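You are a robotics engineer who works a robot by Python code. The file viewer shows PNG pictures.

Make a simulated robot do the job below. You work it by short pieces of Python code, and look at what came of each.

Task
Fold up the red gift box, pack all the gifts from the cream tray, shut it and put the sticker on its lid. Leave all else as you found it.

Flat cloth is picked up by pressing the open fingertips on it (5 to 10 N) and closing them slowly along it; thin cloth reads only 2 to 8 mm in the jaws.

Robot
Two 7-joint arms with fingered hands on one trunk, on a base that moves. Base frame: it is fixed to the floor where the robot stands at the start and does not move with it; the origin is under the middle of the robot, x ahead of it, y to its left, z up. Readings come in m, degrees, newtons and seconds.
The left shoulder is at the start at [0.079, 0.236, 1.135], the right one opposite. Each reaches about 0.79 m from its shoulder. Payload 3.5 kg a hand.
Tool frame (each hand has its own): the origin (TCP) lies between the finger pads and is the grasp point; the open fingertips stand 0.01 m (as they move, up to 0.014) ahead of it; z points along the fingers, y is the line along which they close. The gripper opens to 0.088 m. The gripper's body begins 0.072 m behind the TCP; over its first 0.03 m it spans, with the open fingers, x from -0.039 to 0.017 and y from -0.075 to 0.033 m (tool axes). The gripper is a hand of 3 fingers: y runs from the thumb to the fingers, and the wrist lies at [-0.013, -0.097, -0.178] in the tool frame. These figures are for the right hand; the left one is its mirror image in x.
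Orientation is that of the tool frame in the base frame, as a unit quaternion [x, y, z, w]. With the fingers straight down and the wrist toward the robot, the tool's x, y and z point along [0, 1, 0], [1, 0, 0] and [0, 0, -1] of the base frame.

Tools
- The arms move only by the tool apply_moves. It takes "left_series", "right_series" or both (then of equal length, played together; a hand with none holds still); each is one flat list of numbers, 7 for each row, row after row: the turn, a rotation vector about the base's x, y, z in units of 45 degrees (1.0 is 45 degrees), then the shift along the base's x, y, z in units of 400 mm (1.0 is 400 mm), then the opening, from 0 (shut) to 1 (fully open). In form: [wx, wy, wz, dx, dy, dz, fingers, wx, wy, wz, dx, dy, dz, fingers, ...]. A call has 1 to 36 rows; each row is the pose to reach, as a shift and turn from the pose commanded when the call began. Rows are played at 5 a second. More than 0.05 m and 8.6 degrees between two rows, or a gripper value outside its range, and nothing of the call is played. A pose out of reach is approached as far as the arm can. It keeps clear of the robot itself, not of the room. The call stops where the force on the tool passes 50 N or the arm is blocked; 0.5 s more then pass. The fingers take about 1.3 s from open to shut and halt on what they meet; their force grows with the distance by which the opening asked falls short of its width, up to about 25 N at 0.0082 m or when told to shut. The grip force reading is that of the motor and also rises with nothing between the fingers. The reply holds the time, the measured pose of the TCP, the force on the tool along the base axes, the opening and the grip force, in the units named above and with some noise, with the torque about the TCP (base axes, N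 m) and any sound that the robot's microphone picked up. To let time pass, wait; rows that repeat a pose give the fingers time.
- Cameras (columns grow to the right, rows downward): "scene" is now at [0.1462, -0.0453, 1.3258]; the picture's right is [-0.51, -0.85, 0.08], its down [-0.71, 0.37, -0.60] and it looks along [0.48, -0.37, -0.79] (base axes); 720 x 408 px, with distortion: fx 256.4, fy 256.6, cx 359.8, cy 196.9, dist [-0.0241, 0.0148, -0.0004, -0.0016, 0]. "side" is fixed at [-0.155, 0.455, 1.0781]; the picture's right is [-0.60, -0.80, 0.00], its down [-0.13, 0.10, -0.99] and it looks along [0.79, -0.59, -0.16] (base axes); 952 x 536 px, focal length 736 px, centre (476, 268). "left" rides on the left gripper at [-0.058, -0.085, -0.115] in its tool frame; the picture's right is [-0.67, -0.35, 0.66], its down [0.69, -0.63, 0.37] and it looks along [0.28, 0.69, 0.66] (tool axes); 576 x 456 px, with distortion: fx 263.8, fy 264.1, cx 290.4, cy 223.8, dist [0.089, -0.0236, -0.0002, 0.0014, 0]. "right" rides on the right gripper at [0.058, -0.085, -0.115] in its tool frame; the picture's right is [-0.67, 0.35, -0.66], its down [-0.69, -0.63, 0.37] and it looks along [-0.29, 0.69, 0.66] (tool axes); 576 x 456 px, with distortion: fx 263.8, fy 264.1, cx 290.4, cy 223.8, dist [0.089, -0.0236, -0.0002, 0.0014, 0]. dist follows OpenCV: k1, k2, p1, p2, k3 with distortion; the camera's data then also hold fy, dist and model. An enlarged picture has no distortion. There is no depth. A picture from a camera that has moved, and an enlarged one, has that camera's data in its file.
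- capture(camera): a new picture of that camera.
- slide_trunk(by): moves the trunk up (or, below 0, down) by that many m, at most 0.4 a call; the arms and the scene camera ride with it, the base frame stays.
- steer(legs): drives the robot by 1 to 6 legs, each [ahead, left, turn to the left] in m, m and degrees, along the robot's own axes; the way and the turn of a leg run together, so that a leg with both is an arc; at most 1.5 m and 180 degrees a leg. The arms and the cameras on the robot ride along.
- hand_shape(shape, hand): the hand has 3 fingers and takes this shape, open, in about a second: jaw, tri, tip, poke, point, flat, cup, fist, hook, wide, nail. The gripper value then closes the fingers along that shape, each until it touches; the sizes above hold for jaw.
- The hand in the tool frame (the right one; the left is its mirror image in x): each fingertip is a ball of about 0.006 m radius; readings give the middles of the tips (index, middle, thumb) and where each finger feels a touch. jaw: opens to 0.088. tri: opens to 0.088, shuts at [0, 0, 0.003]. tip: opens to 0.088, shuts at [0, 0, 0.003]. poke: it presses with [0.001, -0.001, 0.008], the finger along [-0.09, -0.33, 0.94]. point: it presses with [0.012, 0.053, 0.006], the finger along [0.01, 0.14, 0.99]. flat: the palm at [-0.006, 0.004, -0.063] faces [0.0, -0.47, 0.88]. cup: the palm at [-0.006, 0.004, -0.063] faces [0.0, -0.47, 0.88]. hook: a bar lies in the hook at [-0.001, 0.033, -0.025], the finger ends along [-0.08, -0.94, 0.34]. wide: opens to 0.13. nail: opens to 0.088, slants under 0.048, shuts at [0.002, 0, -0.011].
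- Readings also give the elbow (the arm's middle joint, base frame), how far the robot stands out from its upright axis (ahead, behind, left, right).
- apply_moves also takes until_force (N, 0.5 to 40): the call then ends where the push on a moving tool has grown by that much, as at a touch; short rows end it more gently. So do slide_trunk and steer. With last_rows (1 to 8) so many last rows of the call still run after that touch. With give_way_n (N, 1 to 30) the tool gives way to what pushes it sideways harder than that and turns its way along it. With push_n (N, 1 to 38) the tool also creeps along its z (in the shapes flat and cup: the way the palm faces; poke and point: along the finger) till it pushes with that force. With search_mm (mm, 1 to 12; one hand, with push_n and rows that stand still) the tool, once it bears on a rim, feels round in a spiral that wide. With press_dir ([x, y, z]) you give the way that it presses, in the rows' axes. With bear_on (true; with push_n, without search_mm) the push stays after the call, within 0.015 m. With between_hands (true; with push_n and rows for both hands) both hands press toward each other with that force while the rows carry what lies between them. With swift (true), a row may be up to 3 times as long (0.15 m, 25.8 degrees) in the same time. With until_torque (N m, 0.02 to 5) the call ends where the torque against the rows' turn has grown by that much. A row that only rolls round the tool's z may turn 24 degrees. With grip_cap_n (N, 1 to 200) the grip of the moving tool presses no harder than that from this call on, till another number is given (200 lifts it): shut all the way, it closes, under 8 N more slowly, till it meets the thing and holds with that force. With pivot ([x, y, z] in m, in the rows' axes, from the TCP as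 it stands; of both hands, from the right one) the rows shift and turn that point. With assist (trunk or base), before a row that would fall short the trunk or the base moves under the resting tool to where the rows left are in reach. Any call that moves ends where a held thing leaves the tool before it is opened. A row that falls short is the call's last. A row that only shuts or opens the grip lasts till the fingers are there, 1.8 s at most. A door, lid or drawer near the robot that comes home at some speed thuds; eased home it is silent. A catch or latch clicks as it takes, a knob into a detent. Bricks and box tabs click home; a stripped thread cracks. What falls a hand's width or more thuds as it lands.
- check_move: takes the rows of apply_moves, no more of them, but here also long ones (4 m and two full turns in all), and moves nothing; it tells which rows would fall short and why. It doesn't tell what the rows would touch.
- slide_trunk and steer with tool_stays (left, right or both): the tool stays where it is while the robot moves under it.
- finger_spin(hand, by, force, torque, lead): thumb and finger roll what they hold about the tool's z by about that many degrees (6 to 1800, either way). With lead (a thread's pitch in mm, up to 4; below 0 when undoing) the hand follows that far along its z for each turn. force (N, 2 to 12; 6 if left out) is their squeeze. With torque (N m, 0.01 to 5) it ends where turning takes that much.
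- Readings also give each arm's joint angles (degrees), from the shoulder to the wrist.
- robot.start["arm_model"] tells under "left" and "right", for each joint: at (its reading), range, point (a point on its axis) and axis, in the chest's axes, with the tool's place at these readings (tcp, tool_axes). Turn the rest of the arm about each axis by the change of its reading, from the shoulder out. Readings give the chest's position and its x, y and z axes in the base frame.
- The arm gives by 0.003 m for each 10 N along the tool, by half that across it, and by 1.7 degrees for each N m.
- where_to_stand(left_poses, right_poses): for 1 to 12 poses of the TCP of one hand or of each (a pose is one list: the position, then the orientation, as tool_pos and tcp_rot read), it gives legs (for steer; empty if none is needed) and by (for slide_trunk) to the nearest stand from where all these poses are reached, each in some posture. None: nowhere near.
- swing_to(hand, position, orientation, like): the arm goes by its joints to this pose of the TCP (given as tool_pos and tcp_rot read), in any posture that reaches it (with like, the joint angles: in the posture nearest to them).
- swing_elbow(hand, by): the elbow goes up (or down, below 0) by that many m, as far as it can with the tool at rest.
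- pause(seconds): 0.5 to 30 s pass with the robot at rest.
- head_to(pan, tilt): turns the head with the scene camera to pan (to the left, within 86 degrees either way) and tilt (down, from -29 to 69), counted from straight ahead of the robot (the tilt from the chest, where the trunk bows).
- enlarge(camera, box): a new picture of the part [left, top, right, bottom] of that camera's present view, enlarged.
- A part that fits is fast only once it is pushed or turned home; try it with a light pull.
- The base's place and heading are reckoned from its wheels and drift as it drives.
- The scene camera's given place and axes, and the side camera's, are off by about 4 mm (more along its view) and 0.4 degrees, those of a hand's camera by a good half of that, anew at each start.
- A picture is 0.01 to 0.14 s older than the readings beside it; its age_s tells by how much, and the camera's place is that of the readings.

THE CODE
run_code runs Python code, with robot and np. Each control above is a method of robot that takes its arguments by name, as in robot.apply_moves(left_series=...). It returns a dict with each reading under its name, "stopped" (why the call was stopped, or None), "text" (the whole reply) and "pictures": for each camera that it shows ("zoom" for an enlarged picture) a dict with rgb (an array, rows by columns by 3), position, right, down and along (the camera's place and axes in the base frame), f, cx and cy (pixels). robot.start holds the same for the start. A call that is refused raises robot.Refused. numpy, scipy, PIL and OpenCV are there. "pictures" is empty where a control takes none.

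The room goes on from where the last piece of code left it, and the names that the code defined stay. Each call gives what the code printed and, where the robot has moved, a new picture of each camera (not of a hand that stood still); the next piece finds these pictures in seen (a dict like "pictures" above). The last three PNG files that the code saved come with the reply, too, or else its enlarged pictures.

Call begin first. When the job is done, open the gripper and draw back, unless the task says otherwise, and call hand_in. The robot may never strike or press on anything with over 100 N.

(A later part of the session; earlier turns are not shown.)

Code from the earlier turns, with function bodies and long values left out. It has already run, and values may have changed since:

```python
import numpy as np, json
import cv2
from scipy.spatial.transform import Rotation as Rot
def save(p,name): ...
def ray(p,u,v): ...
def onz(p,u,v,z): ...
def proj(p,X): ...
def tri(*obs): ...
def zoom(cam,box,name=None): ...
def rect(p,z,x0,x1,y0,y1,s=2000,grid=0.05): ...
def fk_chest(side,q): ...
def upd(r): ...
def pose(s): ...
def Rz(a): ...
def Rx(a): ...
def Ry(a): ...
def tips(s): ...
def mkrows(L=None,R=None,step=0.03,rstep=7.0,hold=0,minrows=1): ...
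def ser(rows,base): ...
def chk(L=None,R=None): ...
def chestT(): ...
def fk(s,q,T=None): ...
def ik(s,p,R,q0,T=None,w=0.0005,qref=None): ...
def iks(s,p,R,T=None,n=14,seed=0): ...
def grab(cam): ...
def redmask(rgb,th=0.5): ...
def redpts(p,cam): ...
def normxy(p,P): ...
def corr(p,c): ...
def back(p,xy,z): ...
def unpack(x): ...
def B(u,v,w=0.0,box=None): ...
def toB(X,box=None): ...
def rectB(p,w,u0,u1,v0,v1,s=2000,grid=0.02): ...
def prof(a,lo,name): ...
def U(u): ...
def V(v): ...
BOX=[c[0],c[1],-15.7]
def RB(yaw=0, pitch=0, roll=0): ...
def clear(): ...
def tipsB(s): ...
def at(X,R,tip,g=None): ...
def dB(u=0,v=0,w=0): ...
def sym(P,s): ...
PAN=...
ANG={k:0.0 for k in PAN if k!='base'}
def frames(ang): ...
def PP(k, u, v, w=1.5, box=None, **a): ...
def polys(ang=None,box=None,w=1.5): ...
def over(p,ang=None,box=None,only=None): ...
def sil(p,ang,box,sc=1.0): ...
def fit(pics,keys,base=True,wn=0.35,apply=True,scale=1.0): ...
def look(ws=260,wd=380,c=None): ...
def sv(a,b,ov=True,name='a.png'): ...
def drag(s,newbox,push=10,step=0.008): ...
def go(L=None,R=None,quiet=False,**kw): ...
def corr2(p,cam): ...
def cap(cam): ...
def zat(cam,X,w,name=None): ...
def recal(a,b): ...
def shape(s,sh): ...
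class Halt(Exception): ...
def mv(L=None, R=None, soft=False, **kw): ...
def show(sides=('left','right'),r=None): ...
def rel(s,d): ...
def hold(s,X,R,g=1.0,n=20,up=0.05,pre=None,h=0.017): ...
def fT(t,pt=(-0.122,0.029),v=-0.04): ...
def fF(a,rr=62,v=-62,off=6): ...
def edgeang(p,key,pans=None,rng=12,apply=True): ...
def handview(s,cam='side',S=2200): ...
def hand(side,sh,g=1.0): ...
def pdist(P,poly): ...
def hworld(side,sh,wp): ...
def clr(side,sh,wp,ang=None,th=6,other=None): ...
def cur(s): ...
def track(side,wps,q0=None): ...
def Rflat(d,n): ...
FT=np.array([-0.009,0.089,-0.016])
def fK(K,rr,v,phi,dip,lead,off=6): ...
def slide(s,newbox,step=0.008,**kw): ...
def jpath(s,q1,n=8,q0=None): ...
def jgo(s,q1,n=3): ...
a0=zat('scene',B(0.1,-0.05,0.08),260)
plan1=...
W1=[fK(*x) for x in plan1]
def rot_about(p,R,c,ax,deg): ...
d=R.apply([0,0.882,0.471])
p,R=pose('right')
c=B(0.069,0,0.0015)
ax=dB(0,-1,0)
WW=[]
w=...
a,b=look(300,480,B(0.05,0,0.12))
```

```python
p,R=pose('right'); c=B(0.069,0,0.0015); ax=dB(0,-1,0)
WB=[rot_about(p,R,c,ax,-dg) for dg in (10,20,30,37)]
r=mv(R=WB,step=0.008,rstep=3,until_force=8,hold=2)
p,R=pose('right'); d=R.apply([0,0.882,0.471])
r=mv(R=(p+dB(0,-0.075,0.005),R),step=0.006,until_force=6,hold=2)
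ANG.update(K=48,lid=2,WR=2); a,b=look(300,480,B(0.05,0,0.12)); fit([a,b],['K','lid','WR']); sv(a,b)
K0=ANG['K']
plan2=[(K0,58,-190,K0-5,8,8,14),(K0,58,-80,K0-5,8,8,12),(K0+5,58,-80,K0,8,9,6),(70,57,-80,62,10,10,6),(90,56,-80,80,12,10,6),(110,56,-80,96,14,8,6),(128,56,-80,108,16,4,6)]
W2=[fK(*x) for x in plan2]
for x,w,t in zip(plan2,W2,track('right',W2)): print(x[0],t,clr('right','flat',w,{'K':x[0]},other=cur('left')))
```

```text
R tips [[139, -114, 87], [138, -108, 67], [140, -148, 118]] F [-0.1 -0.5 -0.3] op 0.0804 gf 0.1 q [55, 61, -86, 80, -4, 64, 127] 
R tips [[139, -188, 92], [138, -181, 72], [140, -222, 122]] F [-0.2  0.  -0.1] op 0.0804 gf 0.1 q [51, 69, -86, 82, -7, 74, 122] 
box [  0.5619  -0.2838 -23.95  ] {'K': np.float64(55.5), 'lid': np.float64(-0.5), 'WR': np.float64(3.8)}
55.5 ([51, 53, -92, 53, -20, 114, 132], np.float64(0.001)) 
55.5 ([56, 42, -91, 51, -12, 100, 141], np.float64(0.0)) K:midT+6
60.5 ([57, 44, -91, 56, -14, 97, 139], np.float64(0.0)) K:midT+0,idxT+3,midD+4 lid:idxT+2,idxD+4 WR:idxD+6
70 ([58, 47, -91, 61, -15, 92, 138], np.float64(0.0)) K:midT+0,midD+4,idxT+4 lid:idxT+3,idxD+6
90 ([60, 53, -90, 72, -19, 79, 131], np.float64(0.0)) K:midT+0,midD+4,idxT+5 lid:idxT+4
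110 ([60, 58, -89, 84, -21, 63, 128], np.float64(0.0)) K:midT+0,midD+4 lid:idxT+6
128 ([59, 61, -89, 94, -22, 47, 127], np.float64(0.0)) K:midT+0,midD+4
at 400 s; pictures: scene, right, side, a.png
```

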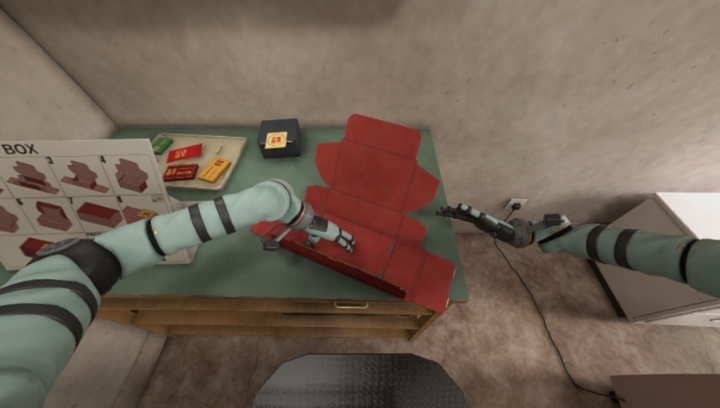

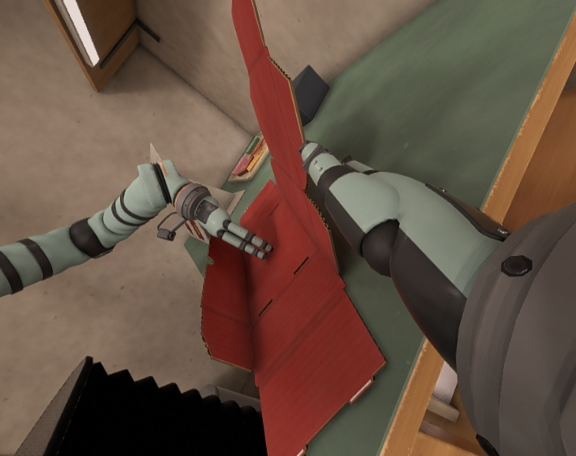

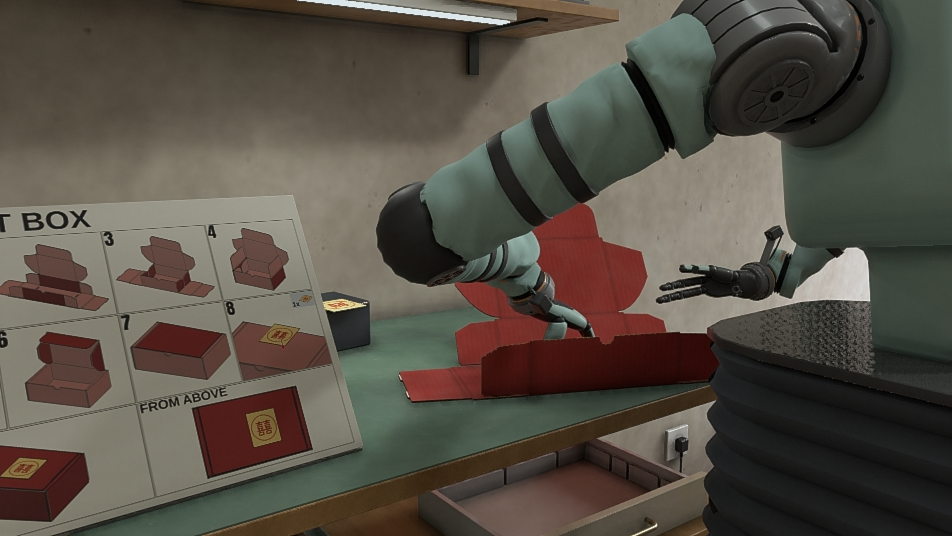

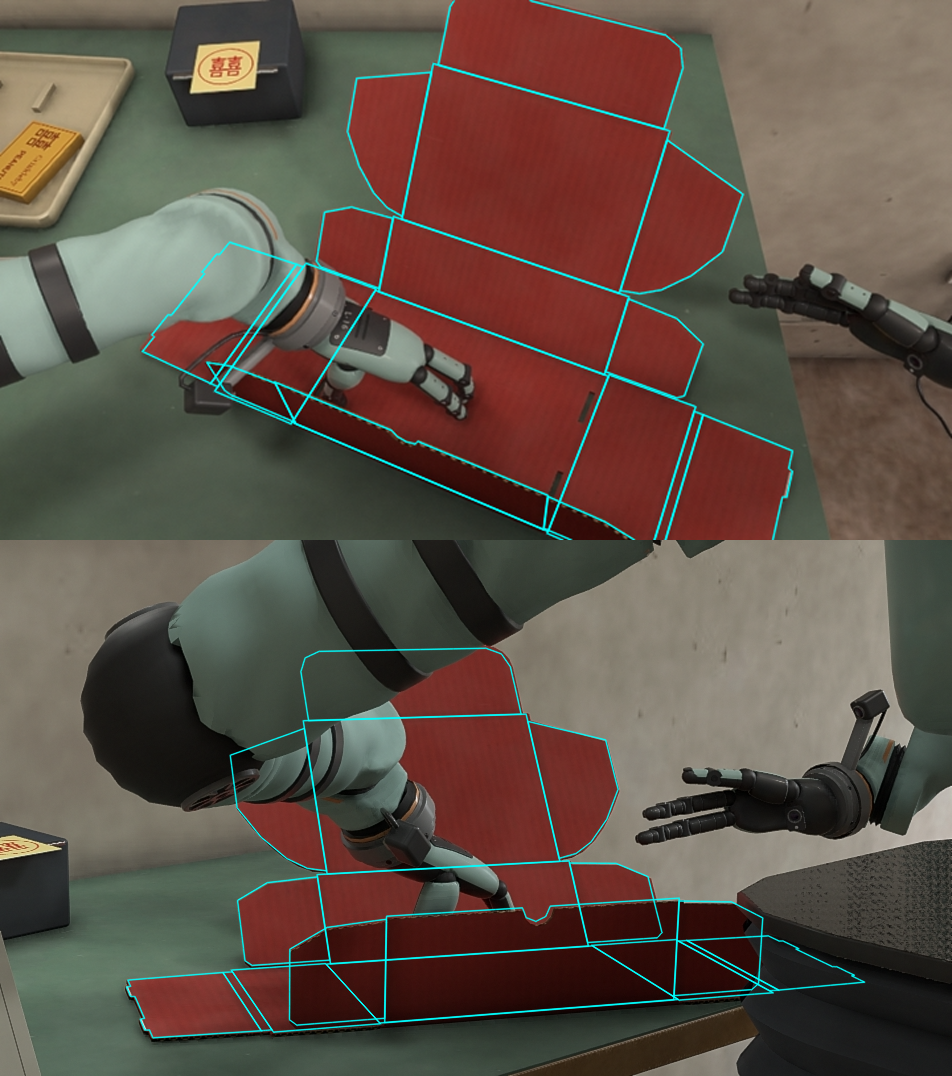

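```python
r=mv(L=(None,),minrows=5,push_n=28,bear_on=True)
plan2=[(K0,58,-190,K0-5,8,8,14),(K0,58,-58,K0-7,8,8,12),(K0+5,58,-58,K0-2,8,9,6),(70,58,-58,60,9,10,6),(85,58,-58,74,11,10,6),(100,58,-58,86,12,9,6),(112,58,-58,96,14,7,6),(120,58,-58,102,15,6,6),(128,58,-58,108,16,4,6)]
W2=[fK(*x) for x in plan2]
for x,w in zip(plan2,W2): print(x[0],clr('right','flat',w,{'K':x[0]},th=3))
r=mv(R=W2[0],step=0.01,rstep=4,until_force=5,hold=1,quiet=True)
r=mv(R=W2[1],step=0.01,rstep=4,until_force=5,hold=1)
r=mv(R=W2[2:6],step=0.006,rstep=3,until_force=10,hold=2)
r=mv(R=W2[6],step=0.006,rstep=3,until_force=10,hold=2)
ANG['K']=110; a,b=look(300,480,B(0.05,0,0.12)); fit([a,b],['K','lid']); sv(a,b)
```

```text
> left_touch: [-, [0.0076, 0.0526, 0.0091], [-0.0039, -0.0508, 0.0067]]
L tips [[-13, -12, 9], [1, -8, 8], [-42, 79, 9]] F [ 0.5 -2.9 27.4] op 0.0752 gf 0.1 q [51, 45, -61, 97, 103, -61, -30] clr 0.14
55.5 
55.5 
60.5 K:midT+0 lid:idxT+2
70 K:midT+0
85 K:midT+0
100 K:midT+0
112 K:midT+0
120 K:midT+0
128 K:midT+0
R tips [[126, -65, 57], [113, -59, 41], [148, -98, 79]] F [-0.4  0.2 -0.9] op 0.0804 gf 0.0 q [57, 41, -91, 52, -10, 96, 144] 
  > right_touch: [-, [-0.0106, 0.0865, -0.0128], -]
R tips [[71, -62, 82], [68, -57, 61], [80, -94, 114]] F [ 2.8  1.4 -0.1] op 0.0804 gf 0.1 q [61, 52, -90, 77, -17, 70, 131] 
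  > right_touch: [-, [-0.0104, 0.0877, -0.0119], -]
R tips [[53, -64, 80], [54, -58, 59], [57, -95, 113]] F [2.8 2.5 1.1] op 0.0804 gf 0.1 q [62, 56, -92, 86, -16, 58, 128] 
box [  0.5629  -0.2858 -23.55  ] {'K': np.float64(110.0), 'lid': np.float64(0.0)}
at 418 s; pictures: scene, right, side, a.png
```

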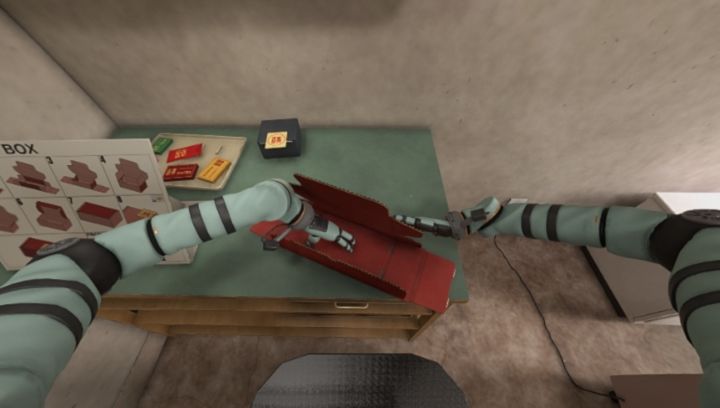

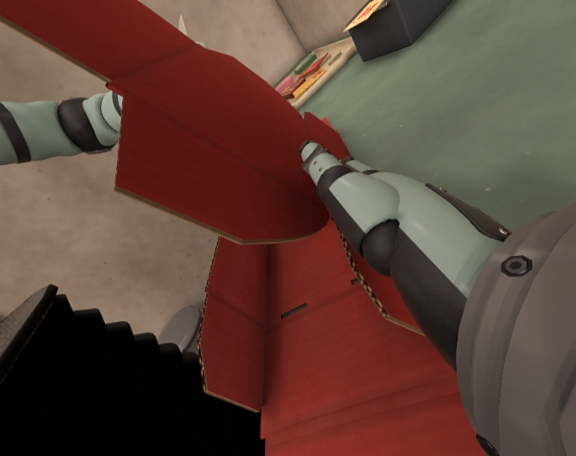

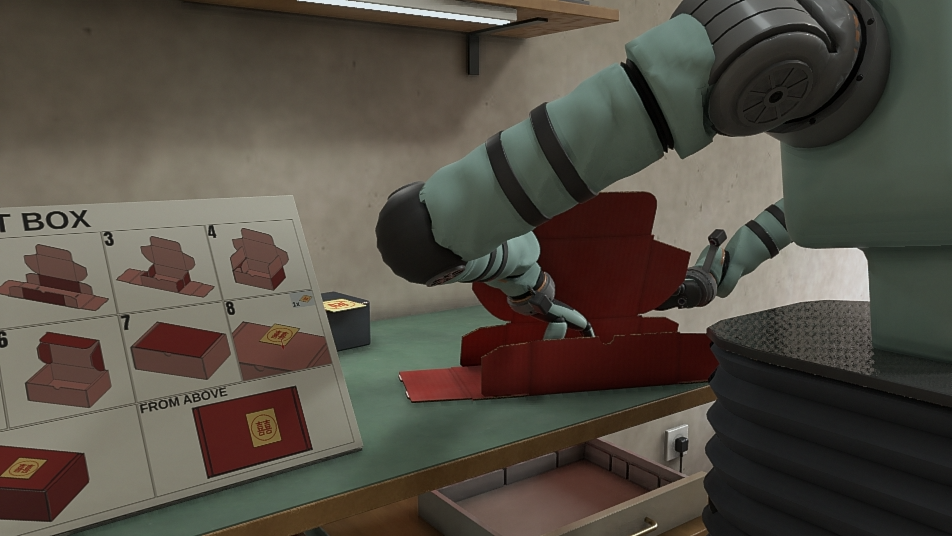

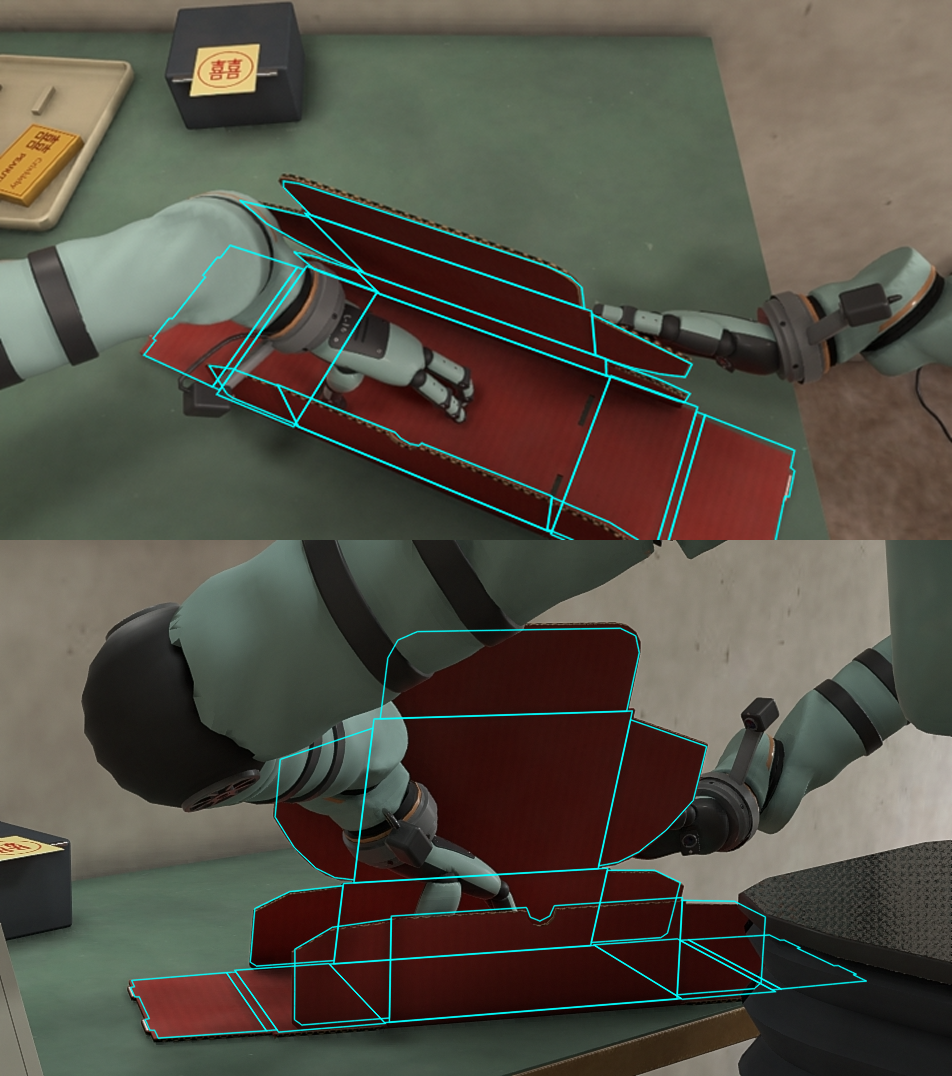

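```python
def fK2(K): return fK(K,58,-58,96+(K-112)*0.75,14+(K-112)*0.125,7-(K-112)*0.18)
r=mv(R=[fK2(118),fK2(123),fK2(127)],step=0.004,rstep=3,until_force=12,hold=3)
b0=zat('side',B(0.05,0,0.12),420,'b.png')
r=mv(R=[fK2(k) for k in (118,108,98,88,80)],step=0.006,rstep=3,hold=2)
ANG['K']=92; a,b=look(300,480,B(0.05,0,0.12)); fit([a,b],['K','lid']); edgeang(a,'K',['KR']); sv(a,b)
```

```text
> right_touch: [-, [-0.0092, 0.0889, -0.0144], -]
R tips [[36, -64, 73], [43, -58, 54], [34, -95, 108]] F [5.2 1.3 4.3] op 0.0804 gf 0.0 q [63, 59, -92, 93, -18, 46, 127] 
R tips [[90, -62, 74], [84, -56, 55], [109, -93, 104]] F [-0.7 -0.5 -0.6] op 0.0804 gf 0.0 q [62, 44, -94, 59, -18, 93, 132] 
box [  0.5589  -0.2835 -23.95  ] {'K': np.float64(82.5), 'lid': np.float64(4.5)}
K edge angle 86.5 score 11.4
at 426 s; pictures: scene, right, side, b.png, a.png
```

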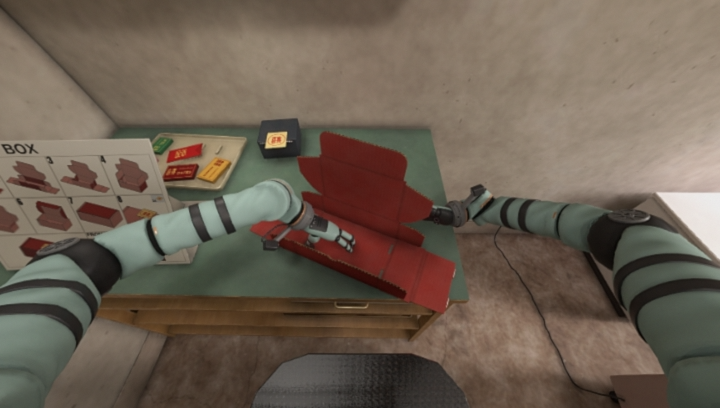

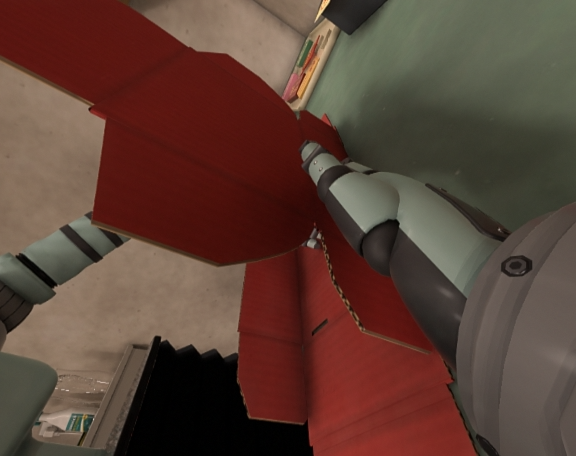

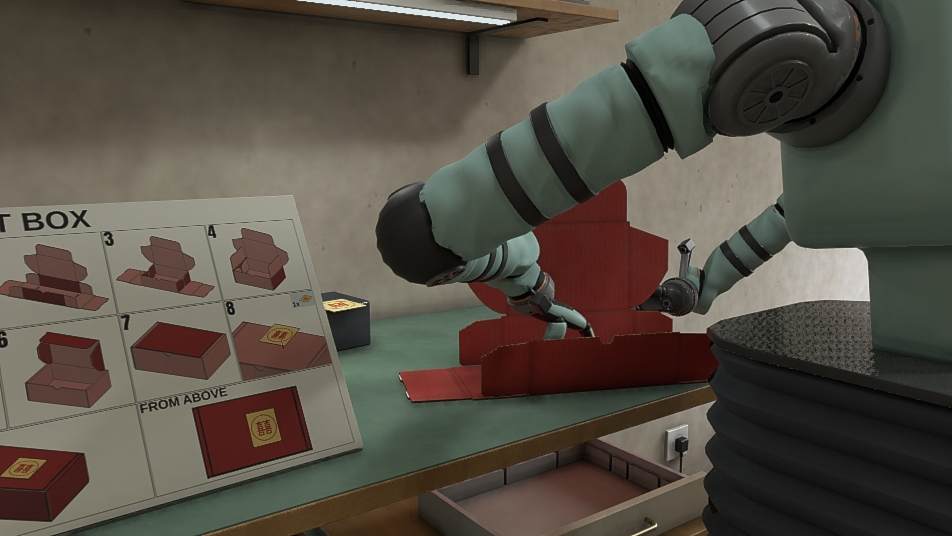

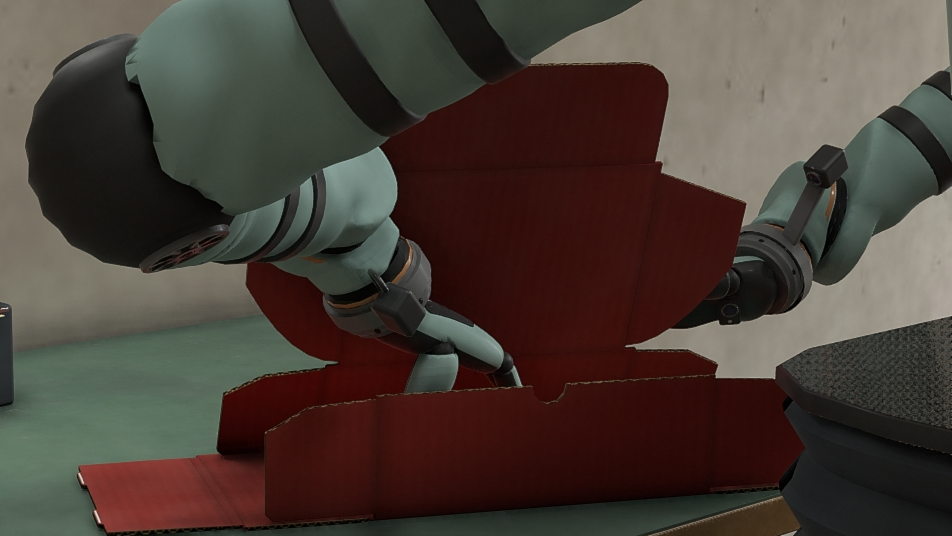

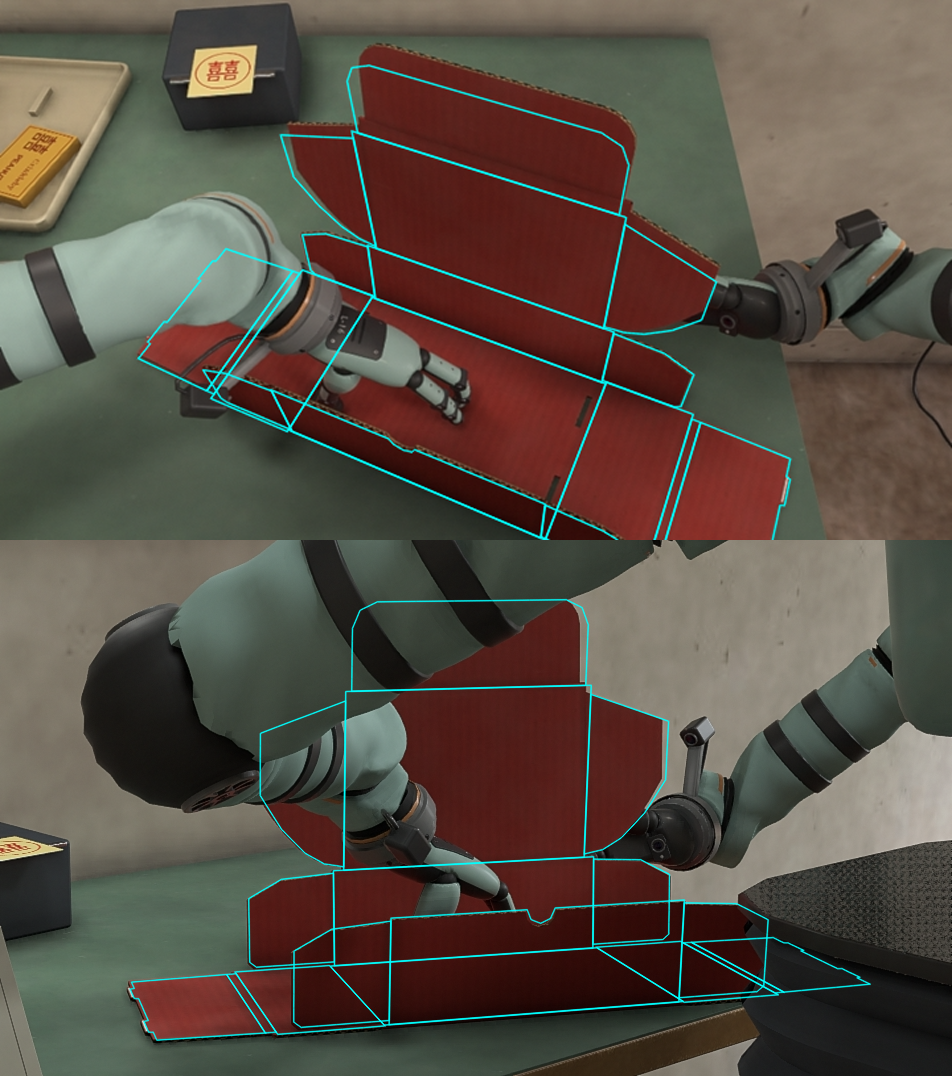

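```python
def fit(pics,keys,base=True,wn=0.5,apply=True,scale=1.0,nd=None):
    Ms=[]
    for p in pics:
        a=p['rgb'].astype(np.float32); m=(redmask(p['rgb'],0.49)|((a[...,0]>1.7*a[...,1])&(a[...,0]>25))); m[(a[...,1]-a[...,2]>25)]=0
        m=cv2.morphologyEx(m.astype(np.uint8),cv2.MORPH_CLOSE,np.ones((5,5),np.uint8))
        near=cv2.dilate(m,np.ones((7,7),np.uint8))>0; edge=near&(m==0)&(a[...,0]>1.12*a[...,1])&((a[...,0]>1.55*a[...,2])|(a.sum(2)<110))
        M=np.where(m>0,-1.0,wn).astype(np.float32); M[edge]=-0.15; Ms.append(M)
    def un(x):
        a=dict(ANG); b=list(BOX)
        for k,v in zip(keys,x): a[k]=ANG[k]+v*5*scale
        if base: b=[BOX[0]+x[-3]*0.005*scale,BOX[1]+x[-2]*0.005*scale,BOX[2]+x[-1]*2*scale]
        return a,b
    def f(x):
        a,b=un(x); return sum(float(cv2.sumElems(sil(p,a,b)*M)[0]) for p,M in zip(pics,Ms))/255e3
    n=len(keys)+3*base; x=np.zeros(n); fx=f(x); D=list(np.eye(n))
    for i,k in enumerate(keys):
        if PAN[k][0] in keys: d=np.zeros(n); d[keys.index(PAN[k][0])]=1; d[i]=-1.4; D.append(d)
    if base and 'K' in keys: d=np.zeros(n); d[-3]=1; d[keys.index('K')]=0.3; D.append(d)
    for stp in (2,1,0.5,0.25,0.1):
        for it in range(12):
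            imp=False
            for d in D:
                for sg in (1,-1):
                    y=x+sg*stp*d; fy=f(y)
                    while fy<fx-1e-3: x,fx,imp=y.copy(),fy,True; y=x+sg*stp*d; fy=f(y)
            if not imp: break
    a,b=un(x); print('box',np.round(b,4),{k:round(float(a[k]),1) for k in keys})
    if apply: ANG.update(a); BOX[:]=b
    return a,b
ANG['lid']=0; fit([a,b],['K','lid','WR','WL'],apply=False)
BOX[:]=[0.5614,-0.2838,-23.95]
r=mv(R=[fK2(k) for k in (90,100,110,118,124,129,132.5)],step=0.005,rstep=3,until_force=13,hold=3)
r=mv(R=[fK2(k) for k in (124,115,105,95,85,80)],step=0.006,rstep=3,hold=2)
ANG['K']=91; a,b=look(300,480,B(0.05,0,0.12)); fit([a,b],['K','lid','WR','WL']); edgeang(a,'K',['KR'],apply=False); sv(a,b)
```

```text
box [  0.5594  -0.2835 -23.95  ] {'K': 87.8, 'lid': -2.5, 'WR': 2.2, 'WL': -2.8}
  > right_touch: [[0.0101, 0.0775, -0.0152], [-0.0083, 0.0898, -0.0128], -]
R tips [[33, -64, 69], [43, -57, 51], [29, -94, 104]] F [7.6 0.5 5.2] op 0.0001 gf 0.0 q [62, 60, -92, 97, -18, 39, 126] 
R tips [[88, -61, 74], [81, -57, 55], [107, -93, 103]] F [1.1 0.2 0. ] op 0.0805 gf 0.1 q [62, 45, -94, 61, -17, 91, 132] 
box [  0.5596  -0.2833 -23.95  ] {'K': 93.6, 'lid': -3.8, 'WR': 3.0, 'WL': -2.2}
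K edge angle 93.1 score 13.2
at 438 s; pictures: scene, right, side, a.png
```

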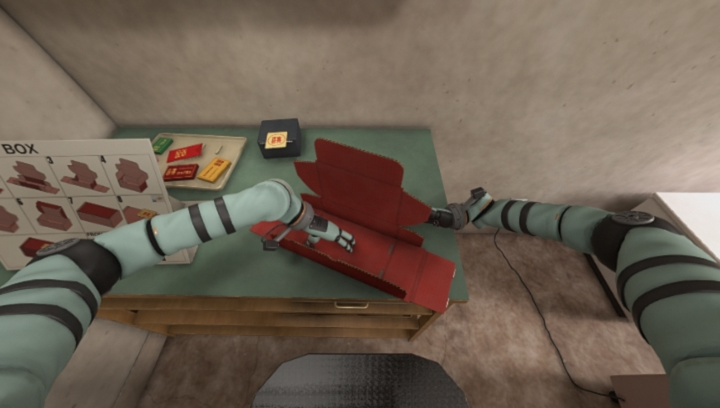

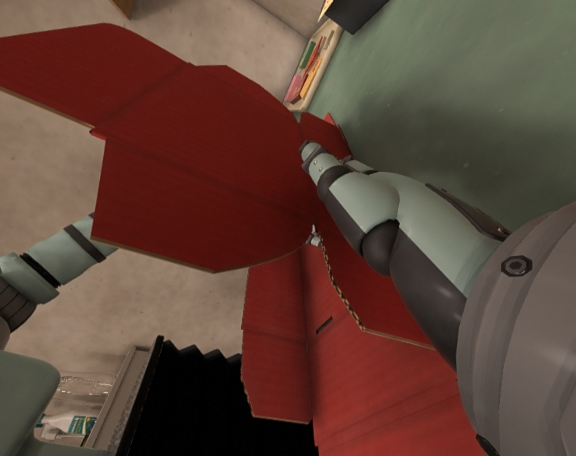

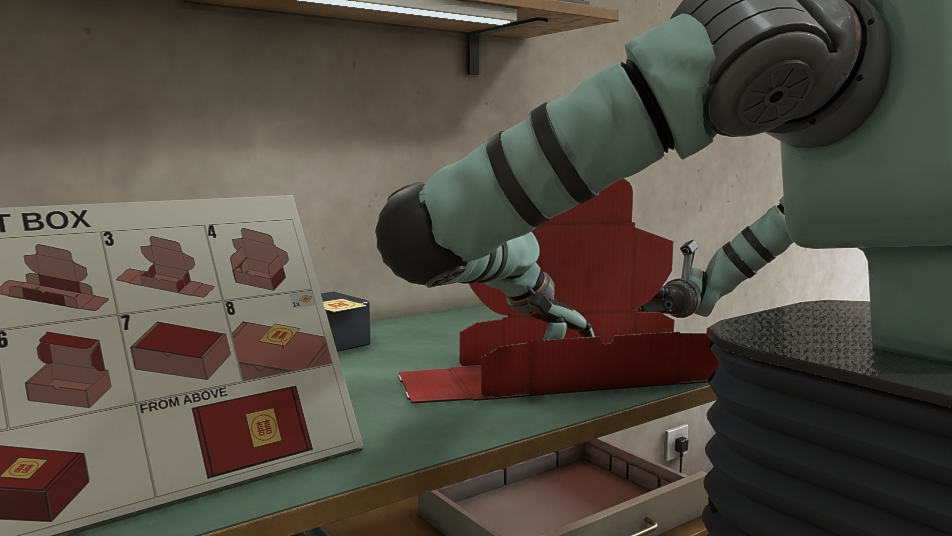

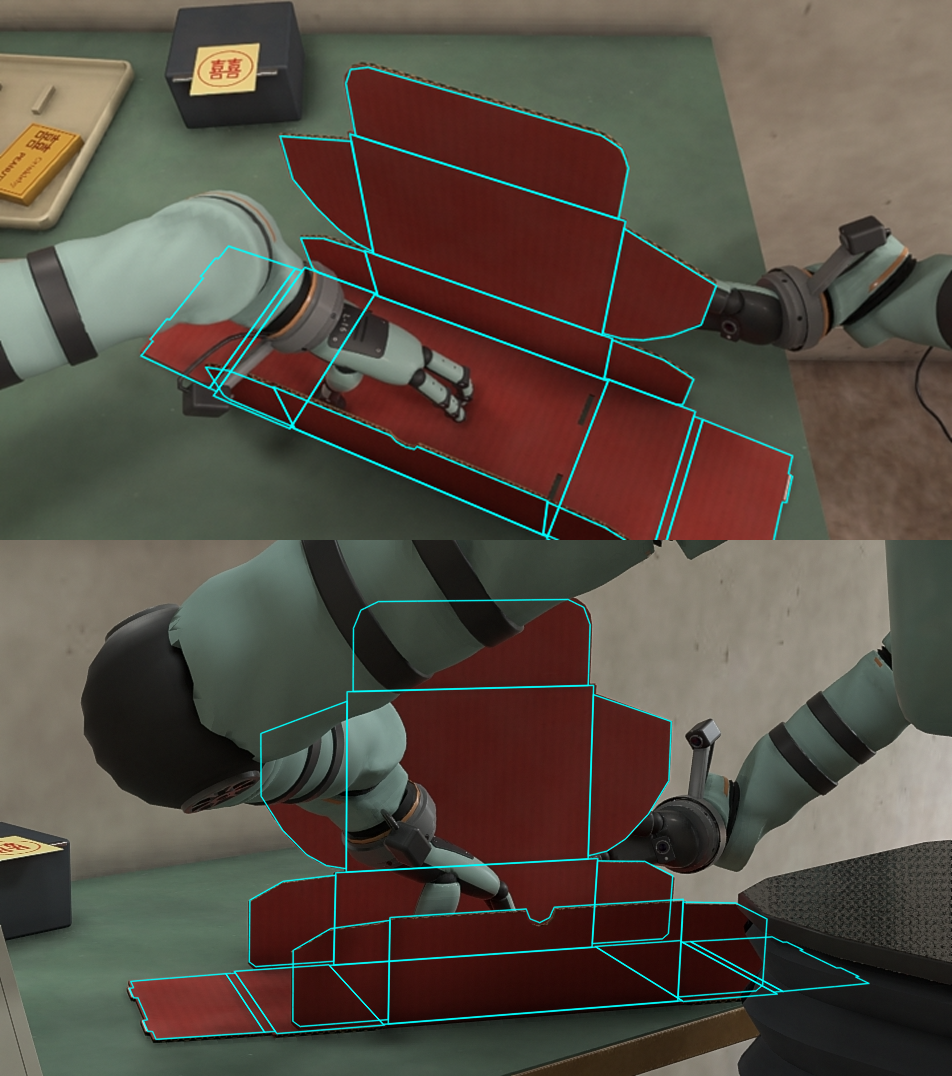

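```python
def Rh(lead,dip,phi,s=-1):
    d=np.array([-np.sin(np.radians(lead)),-s*np.cos(np.radians(lead)),-np.tan(np.radians(dip))]); n=[-np.sin(np.radians(phi)),0,np.cos(np.radians(phi))]
    return Rflat(d,n)
def fE(key,an,rho=50,hh=45,R=None,off=6.3,tip=FT):
    sg=1 if key[0]=='K' else -1; s=1 if key[1]=='L' else -1
    return at(PP(key,sg*(69+hh),s*(105+rho),-off,**{key:an}),R,tip,1.0)
def pl(side,sh,key,angs,W,th=4,q0=None):
    o='left' if side=='right' else 'right'
    for an,w,t in zip(angs,W,track(side,W,q0)): print(an,t[0],('IKERR %.2f'%t[1] if t[1]>0.01 else ''),clr(side,sh,w,{key:an} if not isinstance(an,dict) else an,th=th,other=cur(o)))
angs=[-10,0,15,30,45,60,75,90,105,120]
WE=[fE('KR',an,R=Rh(8-an*0.15,18,90)) for an in angs]
pl('right','flat','KR',[max(0,x) for x in angs],WE)
```

```text
0 [61, 63, -96, 79, -23, 78, 125]  
0 [60, 65, -96, 83, -21, 74, 125]  KR:midT+0,idxT+3
15 [59, 67, -95, 88, -18, 67, 126]  KR:midT+0,idxT+4
30 [57, 69, -94, 93, -15, 61, 126]  KR:midT+0,idxT+4
45 [55, 70, -93, 98, -12, 54, 126]  KR:midT+0,idxT+4
60 [53, 70, -92, 102, -9, 48, 126]  KR:midT+0
75 [52, 69, -91, 105, -6, 42, 127]  KR:midT+0
90 [51, 68, -89, 107, -3, 36, 127]  KR:midT+0
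105 [49, 67, -87, 108, -1, 31, 127]  KR:midT+0,idxT+4
120 [48, 65, -85, 109, 1, 26, 128]  KR:midT+0,idxT+4
at 438 s; pictures: none, as the robot has not moved
```

```python
p,R=pose('right')
r=mv(R=[(p+dB(0.008,-0.05,0),R),WE[0]],step=0.01,until_force=4,hold=1,quiet=True)
r=mv(R=WE[1:8],step=0.006,until_force=6,hold=2)
r=mv(R=WE[8:],step=0.005,until_force=6,hold=2)
ANG['KR']=120; a0=zat('scene',B(0.02,-0.10,0.04),120); 
r=mv(R=[WE[8],WE[7],WE[6],(WE[6][0]+dB(0,-0.04,0.0),WE[6][1])],step=0.008,hold=1,quiet=True)
ANG['KR']=86; a=zat('scene',B(0.02,-0.10,0.04),120); edgeang(a,'KR',rng=20); save(np.vstack([a0['rgb'],over(a)]),'a.png')
```

```text
STOPPED: stopped in row 10 (right hand): the force on the tool changed by as much as was asked; the commanded
  > right_touch: [-, [-0.0093, 0.0893, -0.0129], -]
R tips [[54, -155, 64], [55, -152, 43], [57, -185, 100]] F [ 4.7 -1.1  0.7] op 0.0805 gf 0.1 q [56, 70, -93, 94, -14, 59, 126] 
Traceback (most recent call last):
  File "code59", line 4, in <module>
    r=mv(R=WE[1:8],step=0.006,until_force=6,hold=2)
  File "code29", line 9, in mv
    raise Halt(r.get('stopped') or 'out of reach')
Halt: stopped in row 10 (right hand): the force on the tool changed by as much as was asked; the commanded pose now lies on the row's line, as far along as the tool got
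at 448 s; pictures: scene, right, side
```

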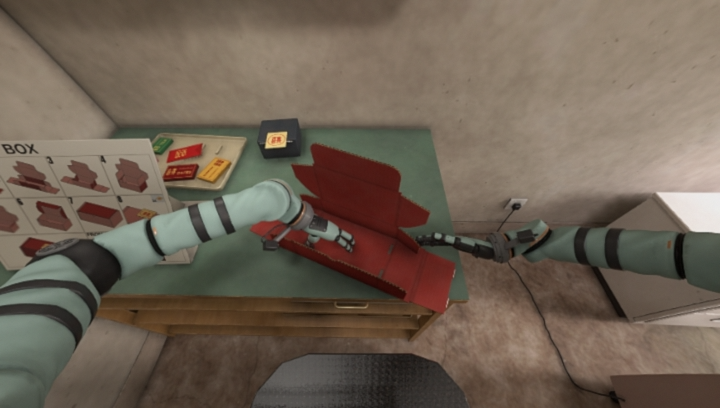

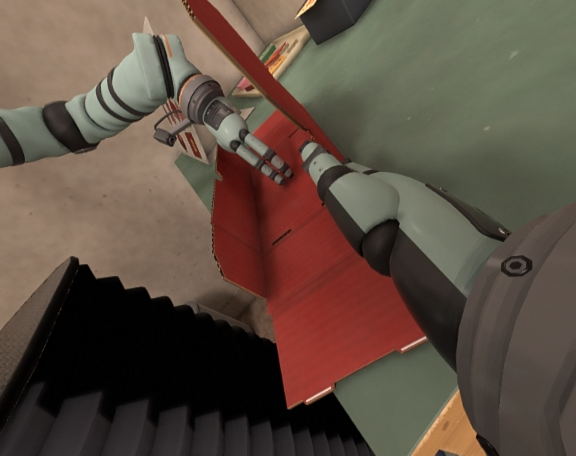

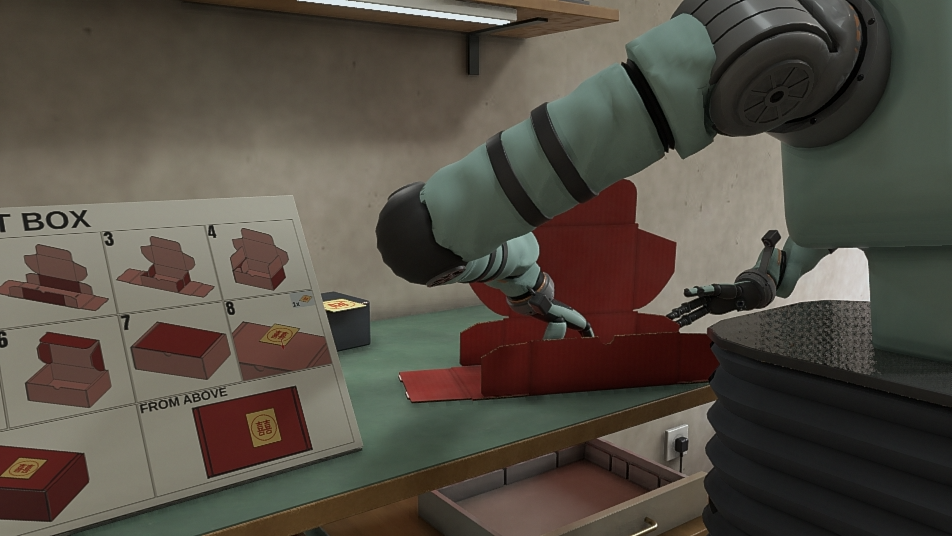

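```python
r=mv(R=fE('KR',-10,R=Rh(9,18,90)),step=0.006,hold=1,quiet=True)
angs=[-10,0,15,30,45,60,75,90,105,120]
WE=[fE('KR',an,rho=54,hh=14,R=Rh(8-an*0.15,20,98)) for an in angs]
pl('right','flat','KR',[0,45,120],[WE[1],WE[4],WE[-1]])
r=mv(R=WE[0],step=0.008,until_force=4,hold=1,quiet=True)
r=mv(R=WE[1:4],step=0.005,until_force=7,hold=3)
r=mv(R=WE[4:8],step=0.006,until_force=7,hold=3)
r=mv(R=WE[8:],step=0.005,until_force=7,hold=3)
ANG['KR']=120; a0=zat('scene',B(0.02,-0.10,0.04),120); 
r=mv(R=[WE[8],WE[7],WE[6],(WE[6][0]+dB(0,-0.04,0.02),WE[6][1])],step=0.008,hold=1,quiet=True)
ANG['KR']=86; a=zat('scene',B(0.02,-0.10,0.04),120); edgeang(a,'KR',rng=20); save(np.vstack([a0['rgb'],over(a)]),'a.png')
```

```text
0 [59, 63, -96, 79, -24, 71, 121]  KR:idxT+0,midT+0,idxD+3
45 [54, 67, -93, 95, -17, 51, 124]  KR:midT+0,idxT+1
120 [48, 62, -86, 106, -6, 22, 129]  base:midT+3 KR:midT+0,idxT+4
  > right_touch: [[0.0104, 0.0808, -0.0169], [-0.0081, 0.0885, -0.0119], -]
R tips [[46, -159, 36], [48, -157, 15], [46, -188, 72]] F [ 1.2 -0.2  1.3] op 0.0806 gf 0.0 q [55, 67, -94, 92, -19, 56, 123] 
  > right_touch: [-, [-0.0056, 0.0941, -0.0141], -]
R tips [[14, -113, 30], [15, -112, 12], [8, -141, 68]] F [ 0.5 -0.1 -0.9] op 0.0806 gf 0.0 q [50, 65, -90, 104, -9, 31, 127] 
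  > right_touch: [-, [-0.0051, 0.0944, -0.0137], -]
R tips [[14, -88, 33], [15, -86, 13], [6, -115, 70]] F [-0.4 -0.2  0.8] op 0.0806 gf 0.1 q [49, 62, -87, 106, -6, 22, 129] 
KR edge angle 81.5 score 17.9
at 467 s; pictures: scene, right, side, a.png
```

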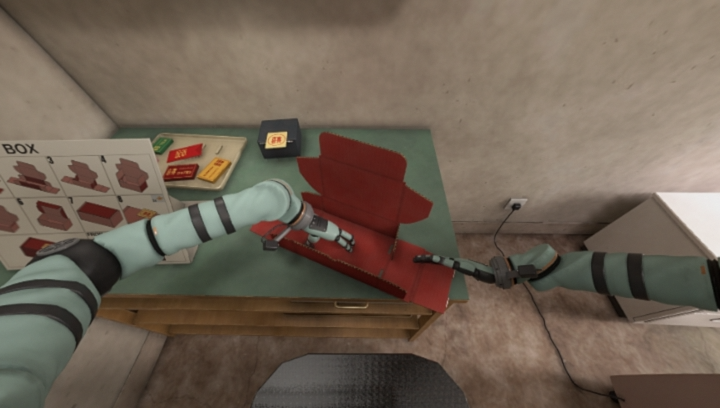

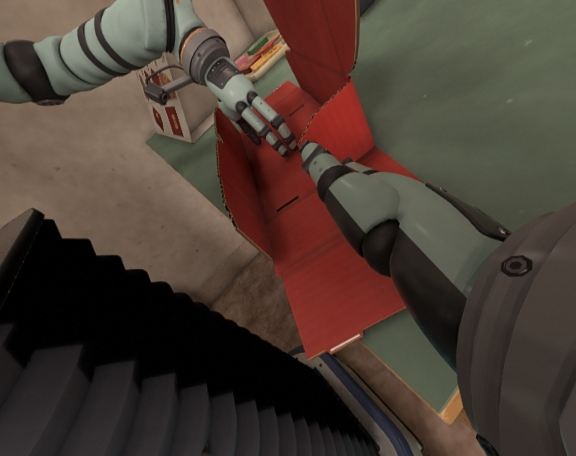

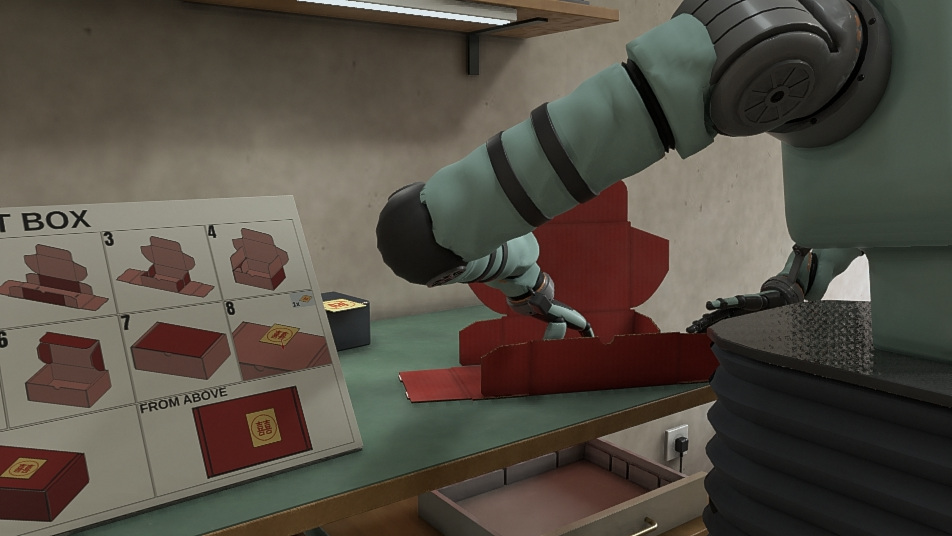

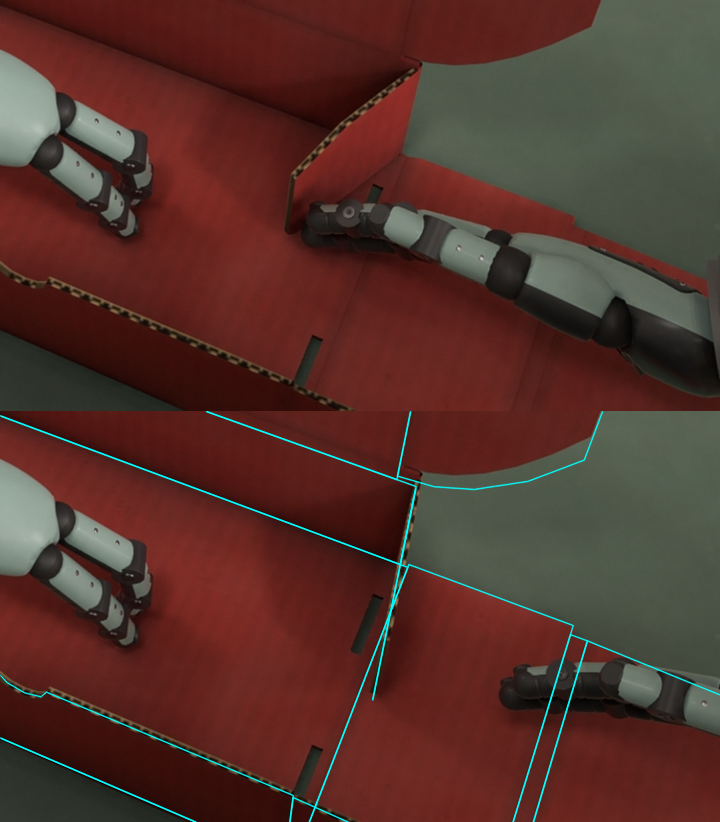

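```python
ANG['K']=90.5
def wKR(an): return fE('KR',an,rho=54,hh=15,R=Rh(8-min(an,120)*0.15,20,98))
r=mv(R=[wKR(x) for x in (76,90,105,118,127)],step=0.006,until_force=7,hold=3)
r=mv(R=[wKR(115),wKR(100),wKR(85),wKR(75),(wKR(75)[0]+dB(0,-0.07,0.02),wKR(75)[1])],step=0.008,hold=1,quiet=True)
ANG['KR']=88; a=zat('scene',B(0.02,-0.10,0.04),120); edgeang(a,'KR',rng=12)
def wFR(an): return fE('FR',an,rho=54,hh=15,R=Rh(-16+min(an,120)*0.17,20,90))
angs=[-12,0,15,30,45,60,75,90,105,118,126]
WE=[wFR(x) for x in angs]
pre=[(WE[0][0]+dB(0.0,-0.04,0.015),WE[0][1])]
pl('right','flat','FR',[0,0,0,45,90,126],pre+[WE[0],WE[1],WE[4],WE[7],WE[-1]])
chk(R=pre+WE)
```

```text
> right_touch: [-, [-0.005, 0.0947, -0.015], -]
R tips [[17, -81, 34], [20, -80, 15], [9, -108, 72]] F [-0.8 -0.7 -0.6] op 0.0806 gf 0.1 q [51, 62, -88, 106, -4, 21, 130] 
KR edge angle 90.0 score 19.0
0 [8, 77, -66, 129, 3, 16, 108]  
0 [14, 69, -70, 126, 5, 9, 111]  
0 [19, 71, -73, 124, 4, 13, 112]  FR:midM-2,midD-1,midT+0
45 [37, 71, -84, 115, -4, 27, 123]  FR:midT+0,idxT+3,midD+4
90 [49, 65, -90, 105, -10, 37, 131]  FR:midT+0,idxT+3
126 [55, 59, -93, 100, -12, 40, 134]  FR:midT+0,idxT+3 KR:midM+3,idxP+4,idxM+4
every row is in reach
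right fingertips at the last pose, as now bent (base frame): [[0.508, -0.351, 0.798], [0.509, -0.348, 0.778], [0.5, -0.378, 0.835]]
at 479 s; pictures: scene, right, side, 452_zoom.png
```

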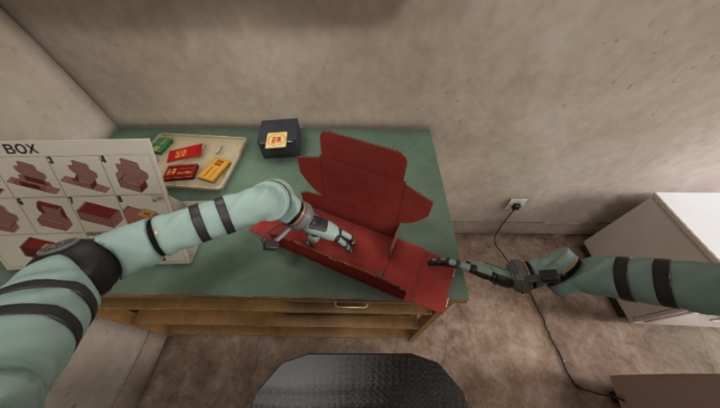

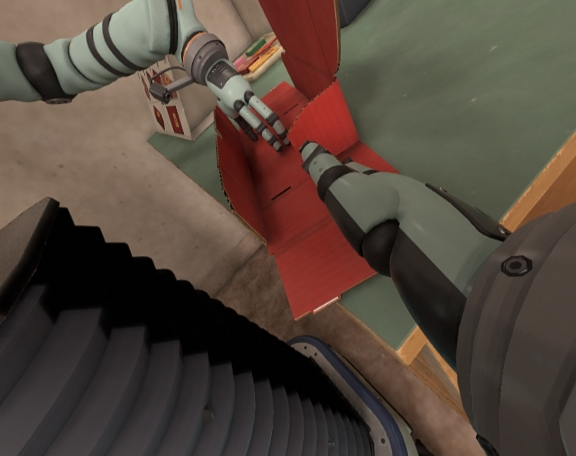

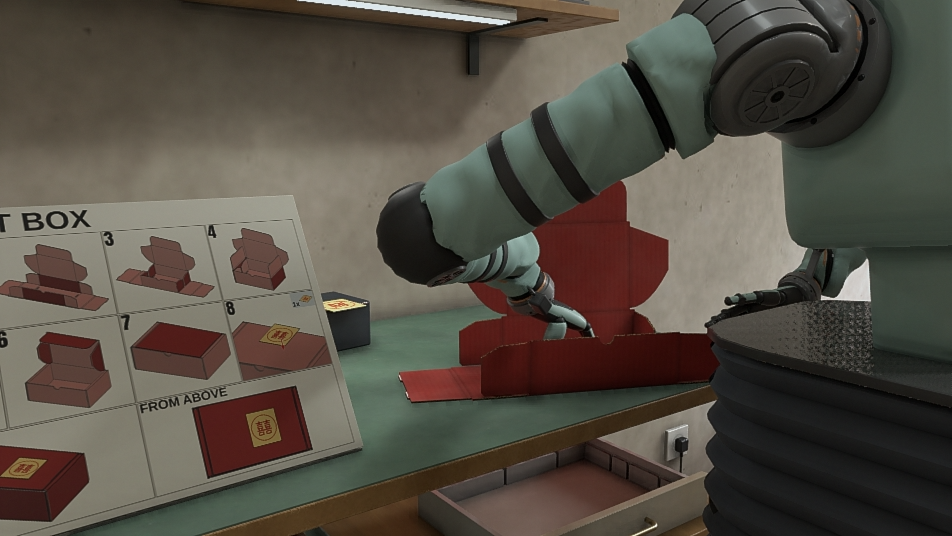

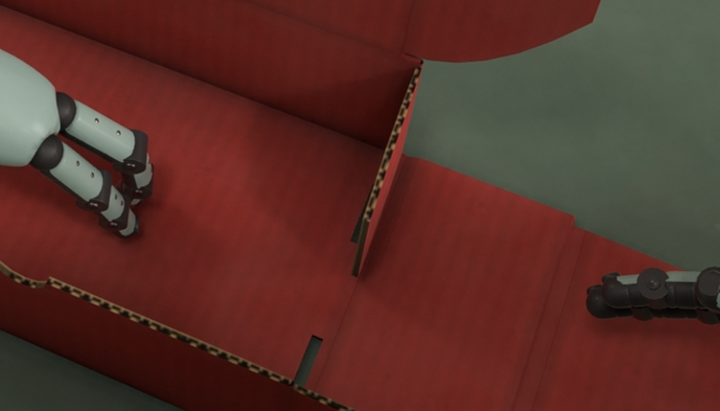

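```python
def wFR(an): return fE('FR',an,rho=54,hh=16,R=Rh(-16+min(an,120)*0.09,20,90))
angs=[-12,0,15,30,45,60,75,90,105,118,126]
WE=[wFR(x) for x in angs]
r=mv(R=[(pose('right')[0]+dB(-0.02,-0.02,0),None)]+pre+[WE[0]],step=0.012,rstep=4,until_force=4,hold=1)
r=mv(R=WE[1:8],step=0.006,until_force=7,hold=2)
r=mv(R=WE[8:],step=0.005,until_force=7,hold=3)
r=mv(R=[wFR(115),wFR(100),wFR(85),wFR(75),(wFR(75)[0]+dB(0,-0.07,0.04),wFR(75)[1])],step=0.008,hold=1,quiet=True)
ANG['FR']=88; a=zat('scene',B(0.0,-0.10,0.04),130); edgeang(a,'FR',rng=15); save(np.vstack([a['rgb'],over(a)]),'a.png')
```

```text
R tips [[-91, -159, 37], [-89, -157, 18], [-101, -185, 75]] F [-1.3 -0.6  0. ] op 0.0806 gf 0.1 q [17, 70, -74, 127, 17, 10, 99] 
  > right_touch: [-, [-0.0057, 0.0937, -0.0131], -]
R tips [[-16, -114, 39], [-18, -111, 19], [-19, -141, 76]] F [-0.  -0.9 -0.8] op 0.0806 gf 0.1 q [50, 67, -94, 112, 10, 26, 116] 
  > right_touch: [-, [-0.0082, 0.0914, -0.0118], -]
R tips [[-21, -84, 39], [-20, -81, 19], [-22, -113, 76]] F [ 0.3 -0.6  0.2] op 0.0806 gf 0.0 q [53, 62, -96, 109, 10, 25, 119] 
FR edge angle 83.0 score 15.5
at 501 s; pictures: scene, right, side, a.png
```

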